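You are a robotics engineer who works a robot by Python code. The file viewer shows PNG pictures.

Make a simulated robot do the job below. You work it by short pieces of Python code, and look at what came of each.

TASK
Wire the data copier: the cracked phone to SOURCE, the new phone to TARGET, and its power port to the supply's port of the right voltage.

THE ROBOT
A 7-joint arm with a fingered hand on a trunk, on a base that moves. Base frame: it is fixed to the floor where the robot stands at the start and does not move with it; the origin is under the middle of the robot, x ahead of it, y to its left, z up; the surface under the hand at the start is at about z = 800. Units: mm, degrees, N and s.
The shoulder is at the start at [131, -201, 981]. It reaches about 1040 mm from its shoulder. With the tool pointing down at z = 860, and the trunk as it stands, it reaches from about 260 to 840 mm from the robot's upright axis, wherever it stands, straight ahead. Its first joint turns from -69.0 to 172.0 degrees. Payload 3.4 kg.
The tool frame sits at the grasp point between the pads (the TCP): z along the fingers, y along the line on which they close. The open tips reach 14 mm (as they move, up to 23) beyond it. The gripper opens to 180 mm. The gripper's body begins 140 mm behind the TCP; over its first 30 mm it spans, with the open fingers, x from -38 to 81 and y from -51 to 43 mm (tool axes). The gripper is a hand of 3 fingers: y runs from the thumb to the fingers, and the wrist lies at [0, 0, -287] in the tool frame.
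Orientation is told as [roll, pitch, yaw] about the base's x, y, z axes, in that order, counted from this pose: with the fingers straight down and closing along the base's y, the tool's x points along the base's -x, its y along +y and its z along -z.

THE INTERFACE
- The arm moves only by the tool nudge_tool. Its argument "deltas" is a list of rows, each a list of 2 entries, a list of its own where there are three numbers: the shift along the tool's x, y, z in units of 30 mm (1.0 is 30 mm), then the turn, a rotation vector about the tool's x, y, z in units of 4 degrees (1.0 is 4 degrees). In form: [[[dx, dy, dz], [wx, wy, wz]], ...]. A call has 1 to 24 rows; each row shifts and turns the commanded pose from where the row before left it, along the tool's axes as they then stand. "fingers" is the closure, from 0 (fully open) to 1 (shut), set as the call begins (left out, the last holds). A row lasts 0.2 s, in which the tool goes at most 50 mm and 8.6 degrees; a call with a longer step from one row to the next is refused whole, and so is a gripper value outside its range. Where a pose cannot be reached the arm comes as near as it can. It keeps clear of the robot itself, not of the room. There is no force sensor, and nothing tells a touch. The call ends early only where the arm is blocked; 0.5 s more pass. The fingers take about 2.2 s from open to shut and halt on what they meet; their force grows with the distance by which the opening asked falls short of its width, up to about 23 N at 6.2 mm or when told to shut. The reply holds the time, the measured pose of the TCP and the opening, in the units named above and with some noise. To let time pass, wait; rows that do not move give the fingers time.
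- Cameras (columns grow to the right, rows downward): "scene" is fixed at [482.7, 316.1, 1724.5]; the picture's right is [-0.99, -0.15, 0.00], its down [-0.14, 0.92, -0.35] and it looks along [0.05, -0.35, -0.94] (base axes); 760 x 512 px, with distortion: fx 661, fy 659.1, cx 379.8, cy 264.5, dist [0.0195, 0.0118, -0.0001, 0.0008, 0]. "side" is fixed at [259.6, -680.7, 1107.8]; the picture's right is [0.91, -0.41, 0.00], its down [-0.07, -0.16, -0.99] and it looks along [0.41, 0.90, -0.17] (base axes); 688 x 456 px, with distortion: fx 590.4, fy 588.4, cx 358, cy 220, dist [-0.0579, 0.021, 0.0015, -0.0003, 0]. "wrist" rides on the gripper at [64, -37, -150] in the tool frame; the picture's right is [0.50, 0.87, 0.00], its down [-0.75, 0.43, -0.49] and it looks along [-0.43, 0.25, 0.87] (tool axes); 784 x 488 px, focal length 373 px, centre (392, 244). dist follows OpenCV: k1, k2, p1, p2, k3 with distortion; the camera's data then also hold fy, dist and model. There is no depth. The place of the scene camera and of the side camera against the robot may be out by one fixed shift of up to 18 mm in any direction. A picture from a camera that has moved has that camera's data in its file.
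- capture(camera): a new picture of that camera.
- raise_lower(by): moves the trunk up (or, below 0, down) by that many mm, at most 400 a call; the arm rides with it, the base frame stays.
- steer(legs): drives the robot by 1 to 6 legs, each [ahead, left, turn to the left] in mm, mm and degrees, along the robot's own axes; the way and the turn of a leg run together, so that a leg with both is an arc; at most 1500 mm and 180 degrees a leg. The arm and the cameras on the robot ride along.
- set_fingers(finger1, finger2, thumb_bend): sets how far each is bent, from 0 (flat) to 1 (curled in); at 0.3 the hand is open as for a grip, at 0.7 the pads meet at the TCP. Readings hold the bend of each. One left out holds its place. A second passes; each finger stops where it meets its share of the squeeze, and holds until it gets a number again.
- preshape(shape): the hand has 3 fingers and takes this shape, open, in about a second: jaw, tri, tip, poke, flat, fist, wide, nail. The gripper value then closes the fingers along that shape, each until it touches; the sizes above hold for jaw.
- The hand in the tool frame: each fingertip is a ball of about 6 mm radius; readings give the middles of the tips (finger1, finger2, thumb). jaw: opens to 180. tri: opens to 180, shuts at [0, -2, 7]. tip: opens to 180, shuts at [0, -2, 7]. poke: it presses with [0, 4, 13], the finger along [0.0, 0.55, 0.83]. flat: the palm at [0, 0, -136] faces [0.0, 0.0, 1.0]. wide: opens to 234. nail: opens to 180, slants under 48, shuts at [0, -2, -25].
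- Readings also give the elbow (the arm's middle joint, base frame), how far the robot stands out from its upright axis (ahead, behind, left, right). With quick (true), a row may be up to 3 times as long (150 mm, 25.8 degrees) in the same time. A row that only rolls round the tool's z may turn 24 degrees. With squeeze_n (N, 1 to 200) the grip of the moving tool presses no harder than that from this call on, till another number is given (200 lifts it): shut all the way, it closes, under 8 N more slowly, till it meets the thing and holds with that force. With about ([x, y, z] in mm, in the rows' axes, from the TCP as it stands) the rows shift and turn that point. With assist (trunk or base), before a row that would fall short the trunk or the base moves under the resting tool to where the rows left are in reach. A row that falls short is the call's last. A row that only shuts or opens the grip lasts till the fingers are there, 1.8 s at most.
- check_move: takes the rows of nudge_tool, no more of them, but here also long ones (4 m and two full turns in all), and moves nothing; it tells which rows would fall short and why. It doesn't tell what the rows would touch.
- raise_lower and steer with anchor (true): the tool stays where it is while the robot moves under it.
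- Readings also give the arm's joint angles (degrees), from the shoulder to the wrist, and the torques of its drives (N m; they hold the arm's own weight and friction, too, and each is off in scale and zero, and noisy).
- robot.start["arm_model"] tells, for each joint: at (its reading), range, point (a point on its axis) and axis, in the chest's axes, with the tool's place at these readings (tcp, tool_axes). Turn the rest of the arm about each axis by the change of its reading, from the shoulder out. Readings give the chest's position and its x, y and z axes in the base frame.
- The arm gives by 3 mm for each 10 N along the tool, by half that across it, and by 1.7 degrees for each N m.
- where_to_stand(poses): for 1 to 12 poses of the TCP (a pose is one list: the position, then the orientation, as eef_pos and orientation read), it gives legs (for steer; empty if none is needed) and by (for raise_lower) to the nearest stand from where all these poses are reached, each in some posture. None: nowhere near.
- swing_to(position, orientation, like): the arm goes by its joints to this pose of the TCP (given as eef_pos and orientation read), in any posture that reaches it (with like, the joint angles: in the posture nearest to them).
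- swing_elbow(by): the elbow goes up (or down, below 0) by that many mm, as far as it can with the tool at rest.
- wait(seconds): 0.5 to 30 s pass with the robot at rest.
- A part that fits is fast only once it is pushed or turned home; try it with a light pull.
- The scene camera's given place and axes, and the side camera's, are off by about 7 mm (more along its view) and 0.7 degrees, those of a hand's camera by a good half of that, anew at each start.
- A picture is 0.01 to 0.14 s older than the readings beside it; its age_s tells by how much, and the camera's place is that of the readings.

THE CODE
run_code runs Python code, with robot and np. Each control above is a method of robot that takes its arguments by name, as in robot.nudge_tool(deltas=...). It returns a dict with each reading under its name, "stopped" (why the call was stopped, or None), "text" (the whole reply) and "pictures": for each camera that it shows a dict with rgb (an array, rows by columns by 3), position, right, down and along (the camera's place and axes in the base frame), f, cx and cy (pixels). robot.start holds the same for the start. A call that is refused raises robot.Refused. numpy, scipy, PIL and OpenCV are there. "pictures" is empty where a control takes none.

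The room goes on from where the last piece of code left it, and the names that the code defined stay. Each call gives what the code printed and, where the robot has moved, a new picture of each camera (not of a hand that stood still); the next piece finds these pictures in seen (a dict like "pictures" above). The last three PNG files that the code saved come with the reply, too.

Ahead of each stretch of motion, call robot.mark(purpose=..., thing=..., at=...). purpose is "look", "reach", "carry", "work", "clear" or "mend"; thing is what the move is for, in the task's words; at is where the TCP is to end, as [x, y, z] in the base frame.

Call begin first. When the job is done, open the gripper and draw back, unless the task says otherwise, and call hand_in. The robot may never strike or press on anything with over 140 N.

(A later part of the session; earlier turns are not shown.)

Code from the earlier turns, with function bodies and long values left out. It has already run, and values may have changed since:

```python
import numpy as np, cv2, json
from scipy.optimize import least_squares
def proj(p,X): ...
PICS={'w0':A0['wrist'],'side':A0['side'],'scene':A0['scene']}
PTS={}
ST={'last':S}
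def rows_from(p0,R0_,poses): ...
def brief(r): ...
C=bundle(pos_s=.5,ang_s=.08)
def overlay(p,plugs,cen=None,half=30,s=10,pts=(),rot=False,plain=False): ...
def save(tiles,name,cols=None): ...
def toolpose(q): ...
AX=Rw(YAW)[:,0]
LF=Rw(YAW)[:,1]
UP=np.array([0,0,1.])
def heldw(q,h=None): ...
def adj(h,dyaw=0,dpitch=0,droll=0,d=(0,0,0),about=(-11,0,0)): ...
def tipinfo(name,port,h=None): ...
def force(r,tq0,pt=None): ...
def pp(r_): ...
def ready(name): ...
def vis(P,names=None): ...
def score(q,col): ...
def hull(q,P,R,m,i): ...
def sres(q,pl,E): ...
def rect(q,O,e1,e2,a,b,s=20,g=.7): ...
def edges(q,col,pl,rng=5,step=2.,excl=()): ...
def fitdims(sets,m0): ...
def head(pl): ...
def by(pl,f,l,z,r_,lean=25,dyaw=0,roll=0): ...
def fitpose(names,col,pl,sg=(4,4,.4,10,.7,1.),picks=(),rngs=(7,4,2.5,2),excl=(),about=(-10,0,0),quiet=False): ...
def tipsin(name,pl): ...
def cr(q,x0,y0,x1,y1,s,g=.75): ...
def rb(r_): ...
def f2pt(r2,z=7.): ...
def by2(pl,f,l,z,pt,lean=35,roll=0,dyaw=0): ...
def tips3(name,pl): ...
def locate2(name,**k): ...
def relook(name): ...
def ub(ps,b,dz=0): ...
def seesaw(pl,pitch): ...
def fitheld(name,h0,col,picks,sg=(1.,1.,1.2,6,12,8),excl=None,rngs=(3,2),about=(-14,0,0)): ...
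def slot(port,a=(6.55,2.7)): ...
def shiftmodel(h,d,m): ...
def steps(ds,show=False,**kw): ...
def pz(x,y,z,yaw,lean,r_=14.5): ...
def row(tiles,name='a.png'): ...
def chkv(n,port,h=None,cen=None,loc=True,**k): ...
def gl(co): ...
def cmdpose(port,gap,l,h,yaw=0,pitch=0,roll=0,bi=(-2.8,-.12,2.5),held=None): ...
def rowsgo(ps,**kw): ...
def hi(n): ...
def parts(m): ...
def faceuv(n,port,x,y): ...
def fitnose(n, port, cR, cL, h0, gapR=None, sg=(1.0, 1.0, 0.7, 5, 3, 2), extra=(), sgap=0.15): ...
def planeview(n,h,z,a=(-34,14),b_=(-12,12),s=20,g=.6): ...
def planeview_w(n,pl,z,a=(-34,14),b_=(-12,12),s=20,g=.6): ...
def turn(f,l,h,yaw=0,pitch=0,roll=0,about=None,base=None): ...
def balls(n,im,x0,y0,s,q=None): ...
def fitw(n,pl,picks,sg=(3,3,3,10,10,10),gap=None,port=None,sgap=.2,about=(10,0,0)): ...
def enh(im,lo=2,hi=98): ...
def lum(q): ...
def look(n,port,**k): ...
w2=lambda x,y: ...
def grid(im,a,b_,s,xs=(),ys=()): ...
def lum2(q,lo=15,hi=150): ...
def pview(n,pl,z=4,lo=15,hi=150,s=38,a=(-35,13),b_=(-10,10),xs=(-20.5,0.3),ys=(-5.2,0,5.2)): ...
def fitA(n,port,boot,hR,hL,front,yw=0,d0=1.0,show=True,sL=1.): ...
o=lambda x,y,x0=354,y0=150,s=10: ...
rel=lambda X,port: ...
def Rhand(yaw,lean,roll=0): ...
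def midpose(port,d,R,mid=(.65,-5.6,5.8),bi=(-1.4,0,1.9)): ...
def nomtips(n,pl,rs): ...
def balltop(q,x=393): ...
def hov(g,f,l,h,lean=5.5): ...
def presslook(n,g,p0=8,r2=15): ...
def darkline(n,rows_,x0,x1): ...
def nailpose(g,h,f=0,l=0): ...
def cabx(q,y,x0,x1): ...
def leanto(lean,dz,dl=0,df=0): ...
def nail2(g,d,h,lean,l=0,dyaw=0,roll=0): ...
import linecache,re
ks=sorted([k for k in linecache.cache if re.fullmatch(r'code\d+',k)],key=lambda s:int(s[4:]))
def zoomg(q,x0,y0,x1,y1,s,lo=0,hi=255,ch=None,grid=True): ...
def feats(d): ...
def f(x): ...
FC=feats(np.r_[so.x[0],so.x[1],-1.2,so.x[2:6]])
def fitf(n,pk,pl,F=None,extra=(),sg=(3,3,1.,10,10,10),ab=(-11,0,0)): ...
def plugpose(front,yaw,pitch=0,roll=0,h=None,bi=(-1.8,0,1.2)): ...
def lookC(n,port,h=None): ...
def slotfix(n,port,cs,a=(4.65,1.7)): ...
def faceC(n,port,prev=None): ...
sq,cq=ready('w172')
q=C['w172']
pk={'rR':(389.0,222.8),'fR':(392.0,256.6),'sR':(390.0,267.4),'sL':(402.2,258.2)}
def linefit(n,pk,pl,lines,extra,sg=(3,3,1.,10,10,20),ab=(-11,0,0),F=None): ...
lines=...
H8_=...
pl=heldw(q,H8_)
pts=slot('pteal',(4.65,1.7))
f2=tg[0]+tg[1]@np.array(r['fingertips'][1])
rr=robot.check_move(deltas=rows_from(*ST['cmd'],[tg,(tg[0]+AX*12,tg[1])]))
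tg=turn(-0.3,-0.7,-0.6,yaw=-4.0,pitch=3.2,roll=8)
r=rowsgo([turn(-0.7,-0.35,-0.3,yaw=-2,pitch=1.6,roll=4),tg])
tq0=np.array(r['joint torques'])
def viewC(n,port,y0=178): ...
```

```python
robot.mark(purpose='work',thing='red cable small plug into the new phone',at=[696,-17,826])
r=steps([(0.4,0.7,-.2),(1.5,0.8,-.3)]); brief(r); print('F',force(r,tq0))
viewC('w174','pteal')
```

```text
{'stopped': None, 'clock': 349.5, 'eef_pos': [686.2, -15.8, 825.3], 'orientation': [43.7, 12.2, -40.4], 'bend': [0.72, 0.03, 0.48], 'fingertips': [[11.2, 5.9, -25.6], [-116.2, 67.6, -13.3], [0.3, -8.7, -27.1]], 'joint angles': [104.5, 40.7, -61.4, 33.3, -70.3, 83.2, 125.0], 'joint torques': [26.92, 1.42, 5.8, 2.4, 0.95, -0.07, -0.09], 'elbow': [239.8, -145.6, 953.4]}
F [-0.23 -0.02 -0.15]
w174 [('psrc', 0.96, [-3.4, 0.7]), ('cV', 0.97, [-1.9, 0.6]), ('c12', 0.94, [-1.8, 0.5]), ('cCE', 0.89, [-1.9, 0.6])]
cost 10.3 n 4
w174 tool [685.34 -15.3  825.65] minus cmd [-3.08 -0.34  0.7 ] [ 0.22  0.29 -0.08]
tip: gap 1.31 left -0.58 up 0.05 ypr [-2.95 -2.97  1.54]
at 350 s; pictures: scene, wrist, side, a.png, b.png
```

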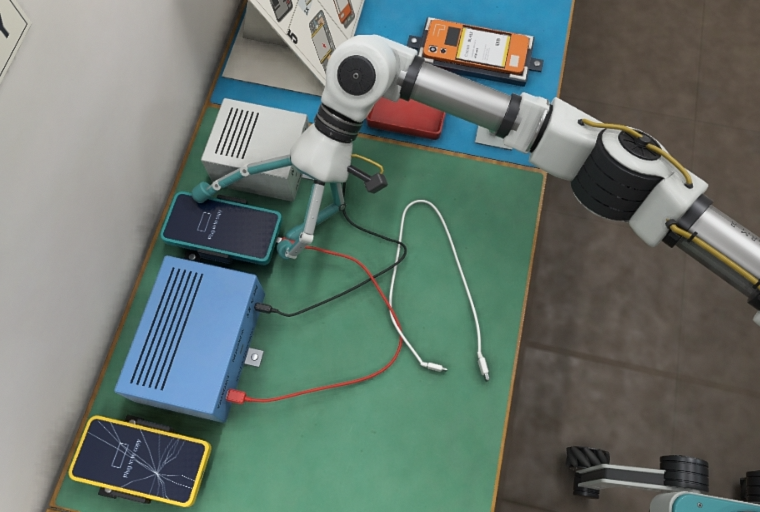

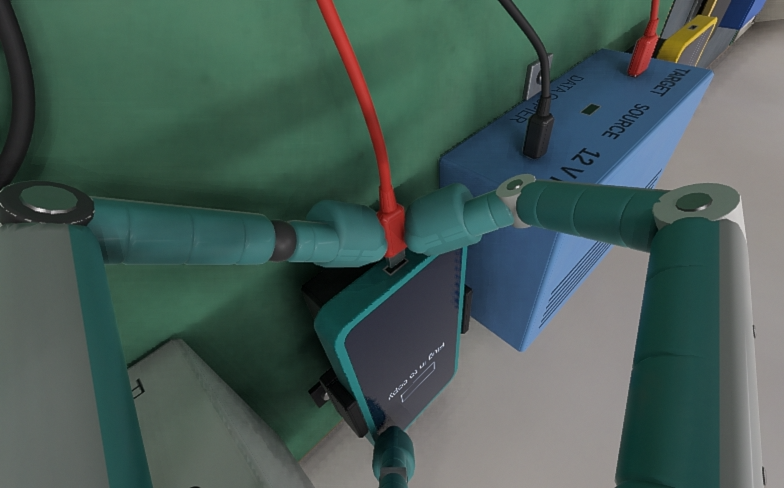

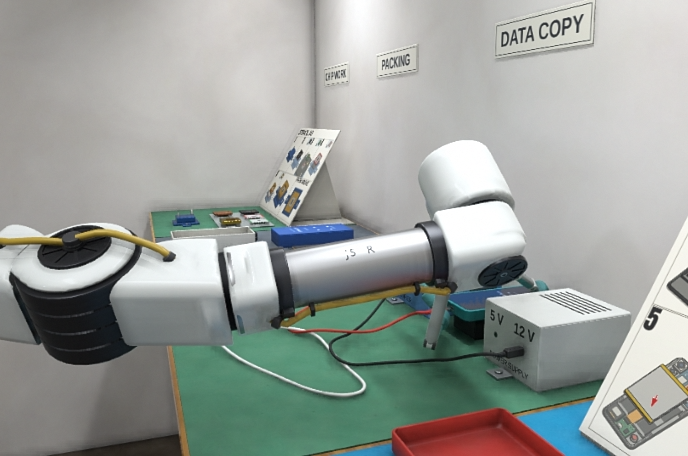

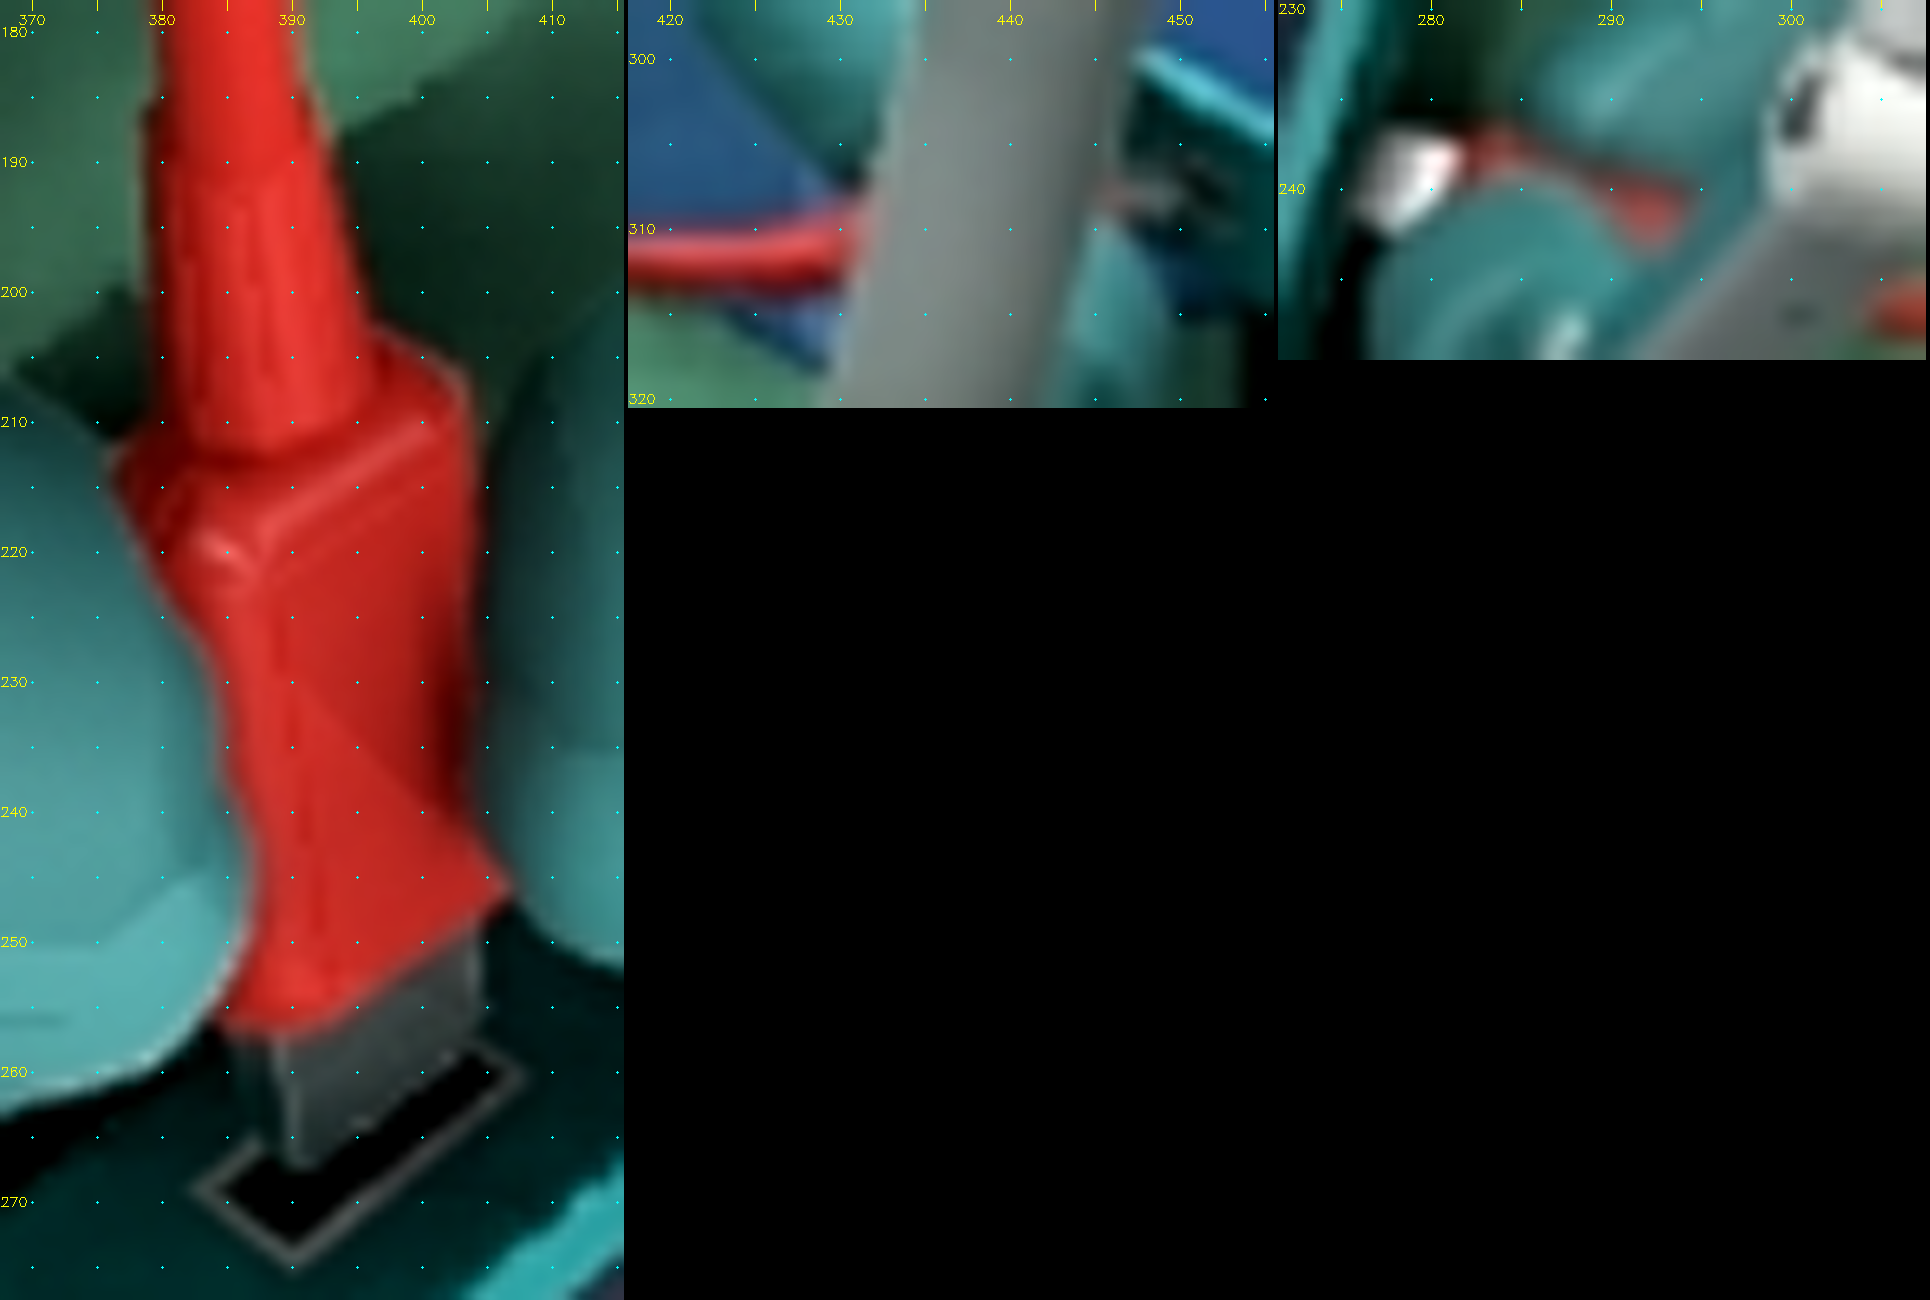

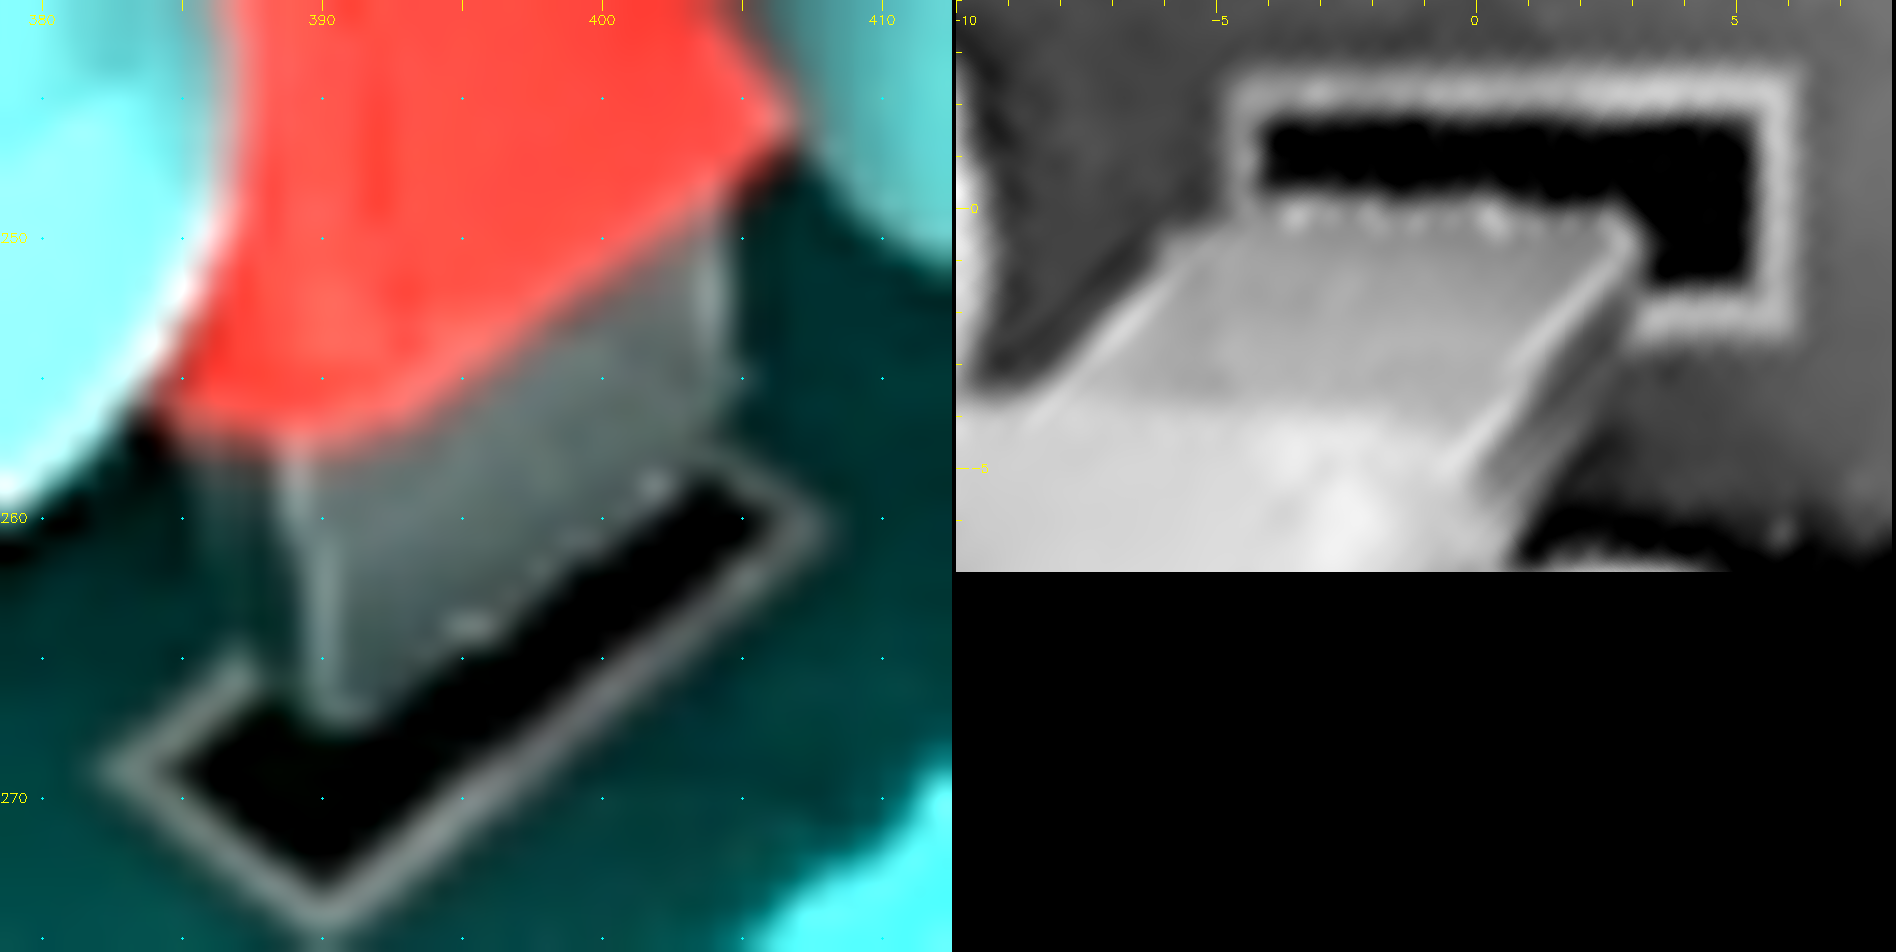

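```python
r=steps([(0.6,-0.5,-.1),(1.6,-0.7,-.3)]); brief(r); print('F',force(r,tq0))
viewC('w175','pteal')
```

```text
{'stopped': None, 'clock': 350.3, 'eef_pos': [688.9, -16.6, 824.0], 'orientation': [43.9, 12.1, -40.3], 'bend': [0.72, 0.03, 0.48], 'fingertips': [[12.0, 5.4, -24.9], [-116.2, 67.6, -13.3], [0.1, -9.8, -27.1]], 'joint angles': [104.7, 40.3, -61.5, 32.3, -70.3, 83.3, 124.4], 'joint torques': [26.85, 1.35, 5.79, 2.14, 0.84, -0.58, -0.1], 'elbow': [244.0, -143.5, 953.9]}
F [ 1.65 -0.02 -0.54]
w175 [('cV', 0.97, [-2.8, 0.3]), ('c12', 0.95, [-2.9, 0.2]), ('cCE', 0.89, [-3.2, 0.3]), ('cDA', 0.86, [-3.4, 1.0])]
cost 4.8 n 4
w175 tool [687.42 -15.36 824.64] minus cmd [-2.55  0.39 -0.01] [ 0.16  0.06 -0.11]
tip: gap -0.71 left -0.51 up -0.93 ypr [-2.98 -3.21  1.5 ]
at 350 s; pictures: scene, wrist, side, a.png, b.png
```

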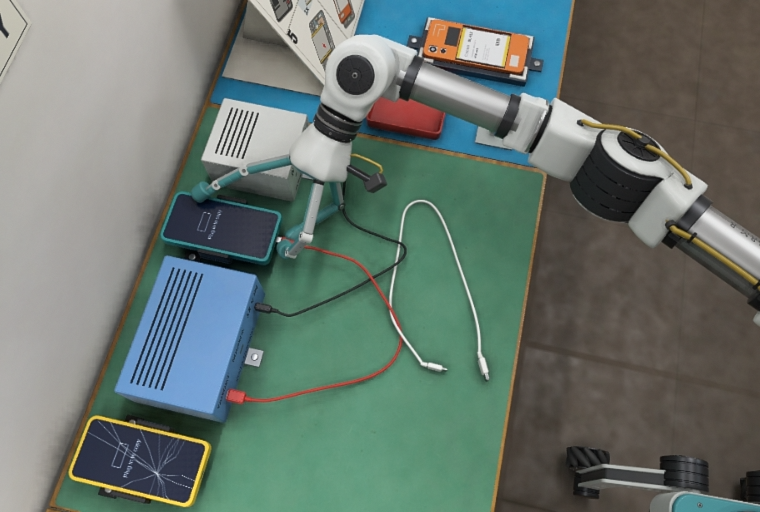

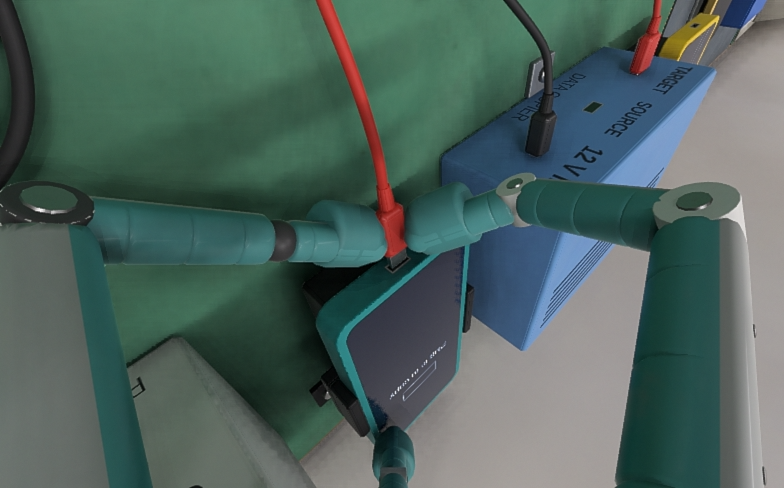

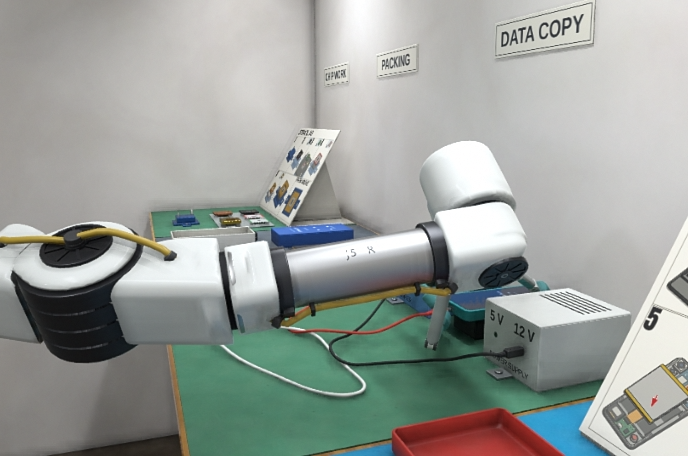

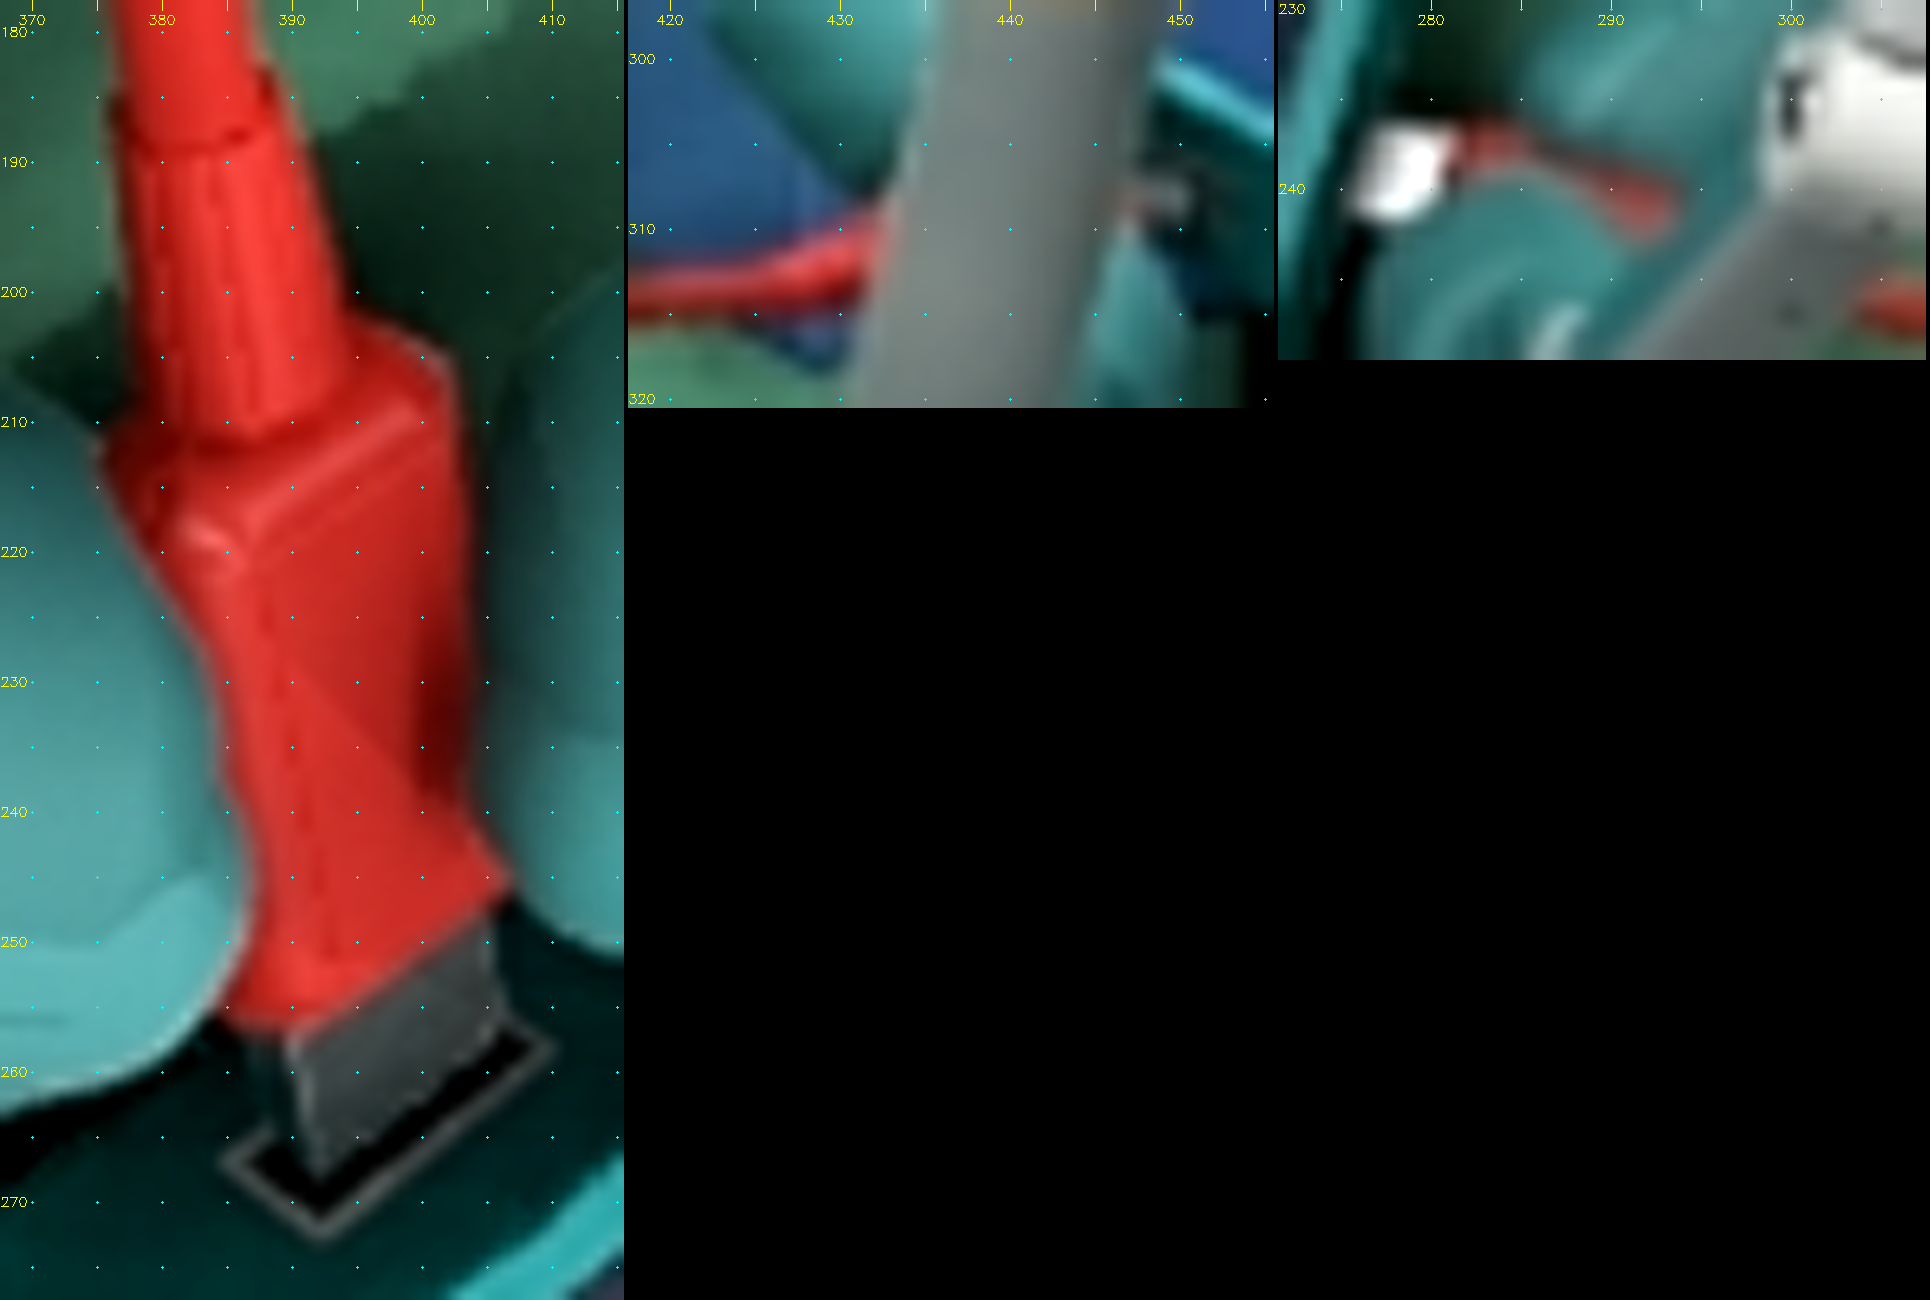

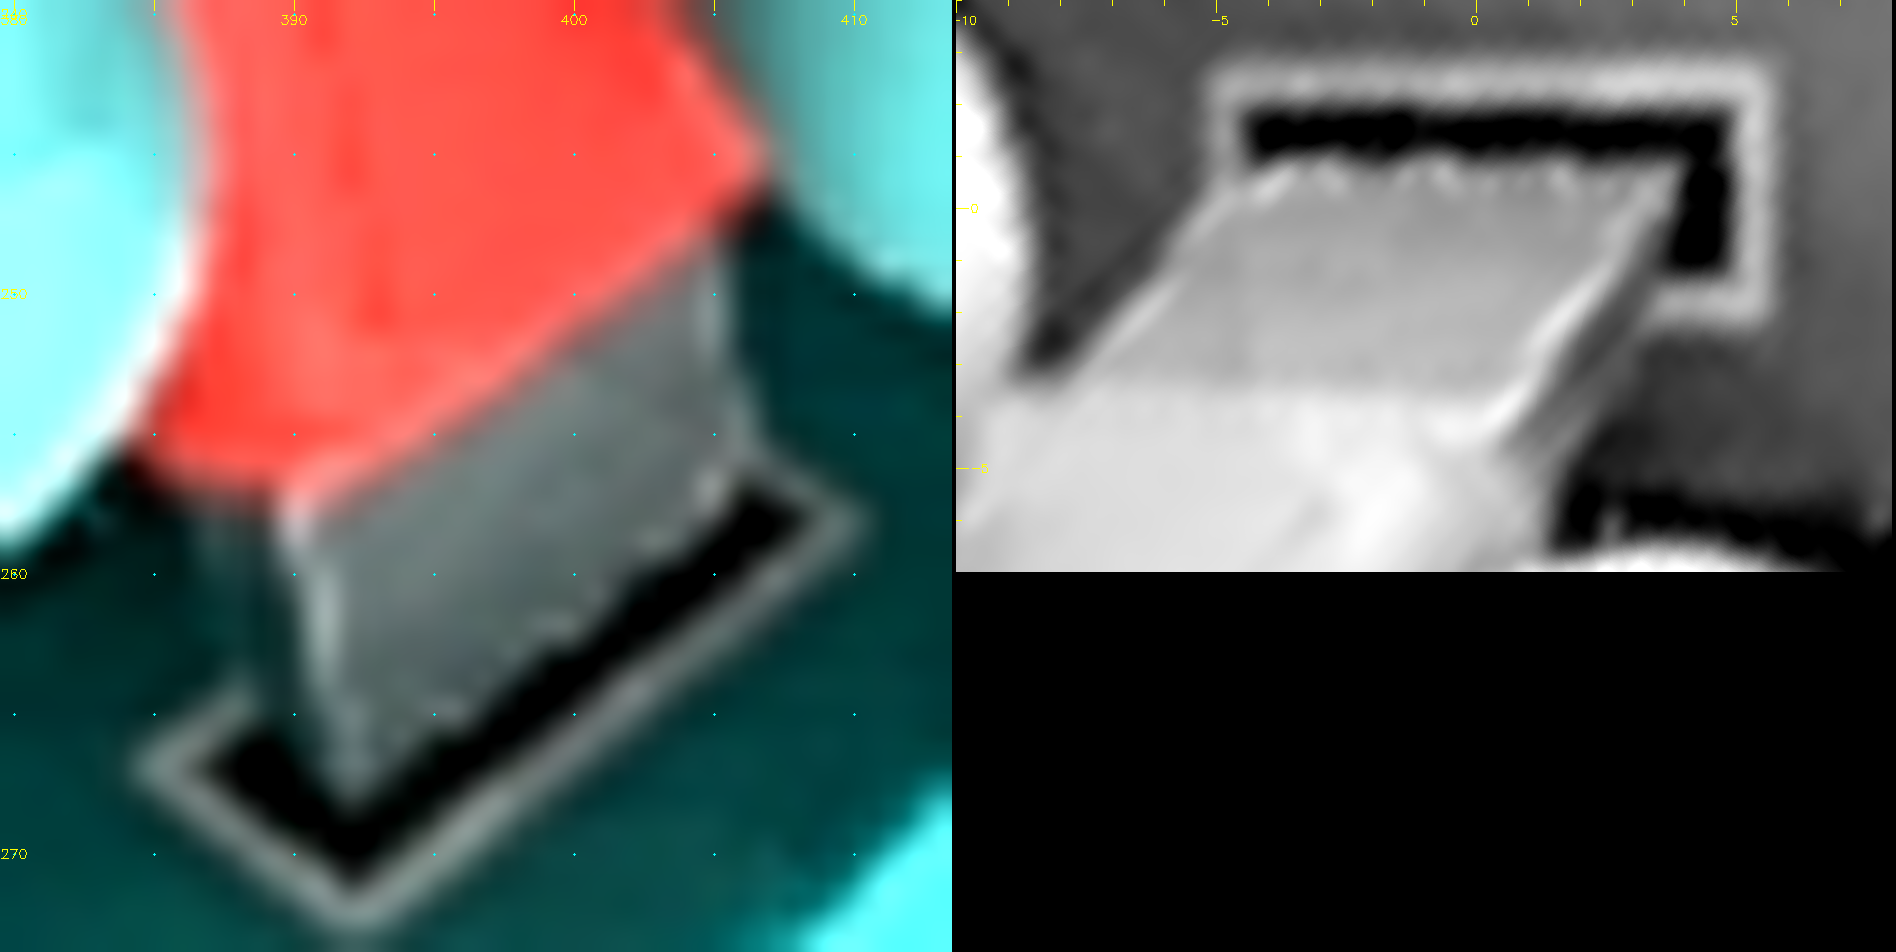

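```python
ims=[]
for i in list(range(72,82))+list(range(91,111)):
    n=f'w{i}'
    if n in C and np.linalg.norm(C[n]['position']-PTS['ptgt'])<215:
        im=rect(lum(C[n]),PTS['ptgt'],-LF,UP,(-10,10),(-7,5),s=19,g=.6)
        im=np.ascontiguousarray(im); cv2.putText(im,n,(300,40),0,.7,(255,0,0),2); ims.append(im)
save(ims,'a.png',5)
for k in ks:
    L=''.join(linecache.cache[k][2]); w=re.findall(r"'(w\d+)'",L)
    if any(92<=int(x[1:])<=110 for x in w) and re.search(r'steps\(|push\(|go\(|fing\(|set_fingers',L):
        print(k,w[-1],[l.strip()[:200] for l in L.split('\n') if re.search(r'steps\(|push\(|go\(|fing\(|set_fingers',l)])
```

```text
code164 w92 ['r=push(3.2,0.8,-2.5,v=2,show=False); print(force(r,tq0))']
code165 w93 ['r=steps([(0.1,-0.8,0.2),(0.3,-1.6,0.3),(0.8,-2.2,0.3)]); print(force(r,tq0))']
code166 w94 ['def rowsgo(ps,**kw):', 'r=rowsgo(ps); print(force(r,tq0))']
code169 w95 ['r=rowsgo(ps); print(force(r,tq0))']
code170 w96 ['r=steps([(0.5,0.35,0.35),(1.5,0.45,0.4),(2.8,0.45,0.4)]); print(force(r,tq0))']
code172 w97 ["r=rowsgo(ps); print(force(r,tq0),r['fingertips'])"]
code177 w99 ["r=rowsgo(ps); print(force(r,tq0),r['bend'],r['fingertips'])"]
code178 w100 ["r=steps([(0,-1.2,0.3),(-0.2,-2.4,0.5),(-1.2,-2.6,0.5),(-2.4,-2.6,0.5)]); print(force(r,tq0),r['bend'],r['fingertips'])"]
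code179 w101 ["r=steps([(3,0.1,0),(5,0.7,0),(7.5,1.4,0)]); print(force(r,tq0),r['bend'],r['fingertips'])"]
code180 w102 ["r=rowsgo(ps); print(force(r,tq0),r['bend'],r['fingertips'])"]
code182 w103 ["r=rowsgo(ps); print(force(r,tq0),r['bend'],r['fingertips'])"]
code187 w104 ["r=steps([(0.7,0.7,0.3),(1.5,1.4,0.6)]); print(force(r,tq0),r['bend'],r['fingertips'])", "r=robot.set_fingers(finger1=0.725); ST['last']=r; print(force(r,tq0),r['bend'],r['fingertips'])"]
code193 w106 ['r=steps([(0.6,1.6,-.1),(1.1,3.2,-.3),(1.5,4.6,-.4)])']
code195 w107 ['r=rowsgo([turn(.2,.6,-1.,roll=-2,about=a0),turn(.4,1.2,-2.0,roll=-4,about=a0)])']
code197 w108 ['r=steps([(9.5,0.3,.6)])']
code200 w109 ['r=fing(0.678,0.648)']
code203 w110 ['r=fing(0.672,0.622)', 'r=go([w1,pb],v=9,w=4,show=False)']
at 350 s; pictures: a.png
```

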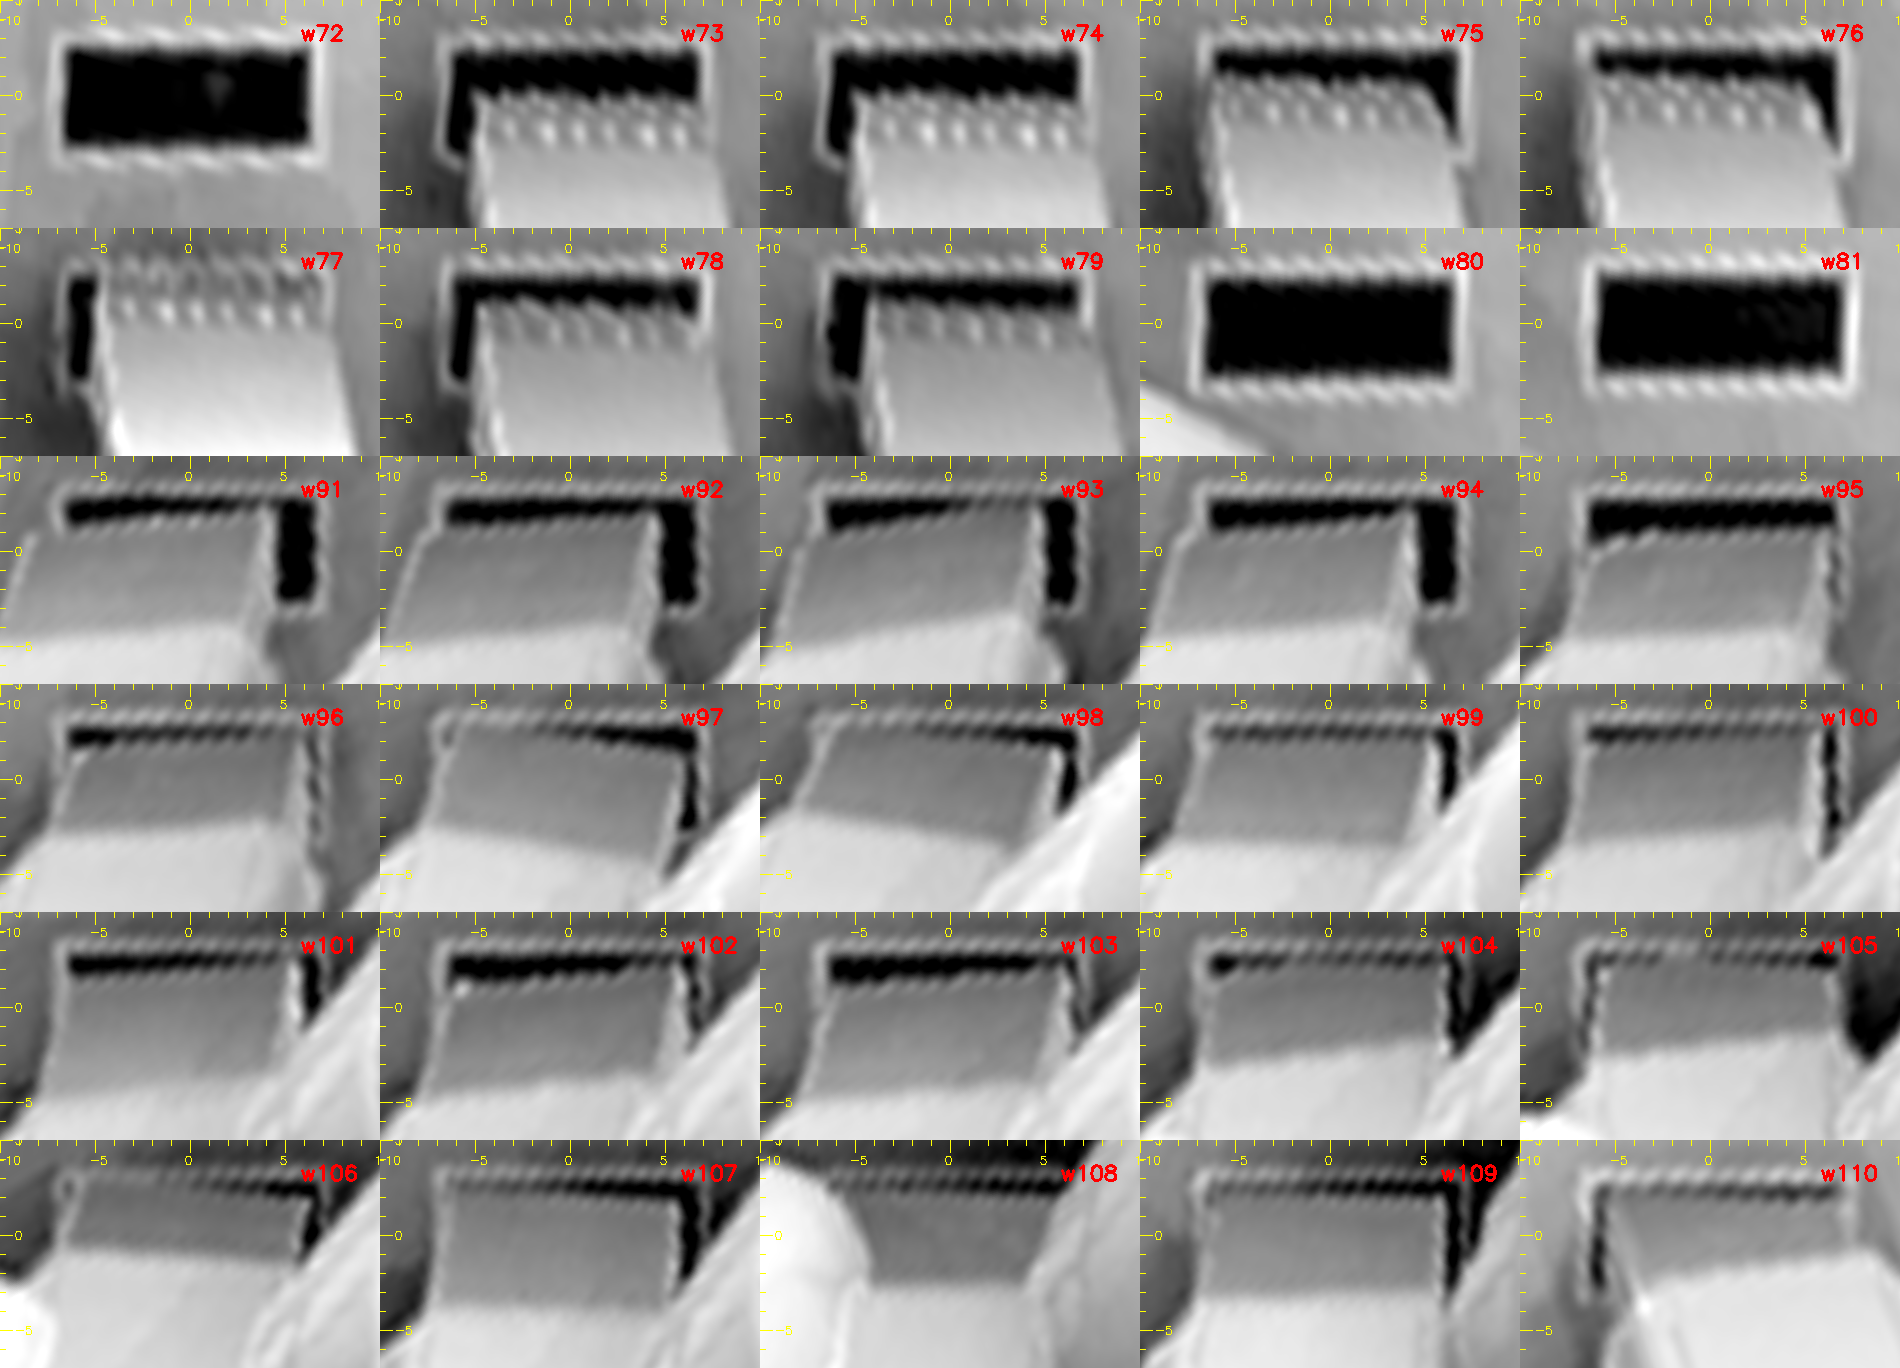

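```python
r=steps([(0.3,0.4,.9),(1.4,0.5,1.0),(2.6,0.6,1.0)]); brief(r); print('F',force(r,tq0))
viewC('w176','pteal')
```

```text
{'stopped': None, 'clock': 351.1, 'eef_pos': [690.8, -16.9, 826.9], 'orientation': [43.8, 12.1, -40.5], 'bend': [0.72, 0.03, 0.48], 'fingertips': [[11.3, 4.8, -24.1], [-116.2, 67.6, -13.3], [0.1, -9.8, -27.1]], 'joint angles': [105.1, 39.9, -61.6, 31.4, -70.4, 83.5, 124.2], 'joint torques': [27.45, 0.19, 6.32, 2.71, 1.09, -1.13, -0.03], 'elbow': [240.9, -141.3, 958.2]}
F [ 3.86  1.45 -0.37]
w176 [('cV', 0.97, [-3.4, 1.0]), ('c12', 0.94, [-3.5, 0.9]), ('cCE', 0.89, [-3.9, 1.0])]
cost 4.1 n 3
w176 tool [688.75 -15.72 826.55] minus cmd [-3.86 -0.41  0.89] [ 0.18  0.17 -0.22]
tip: gap -2.06 left -0.80 up 0.96 ypr [-3.08 -3.09  1.51]
at 351 s; pictures: scene, wrist, side, a.png, b.png
```

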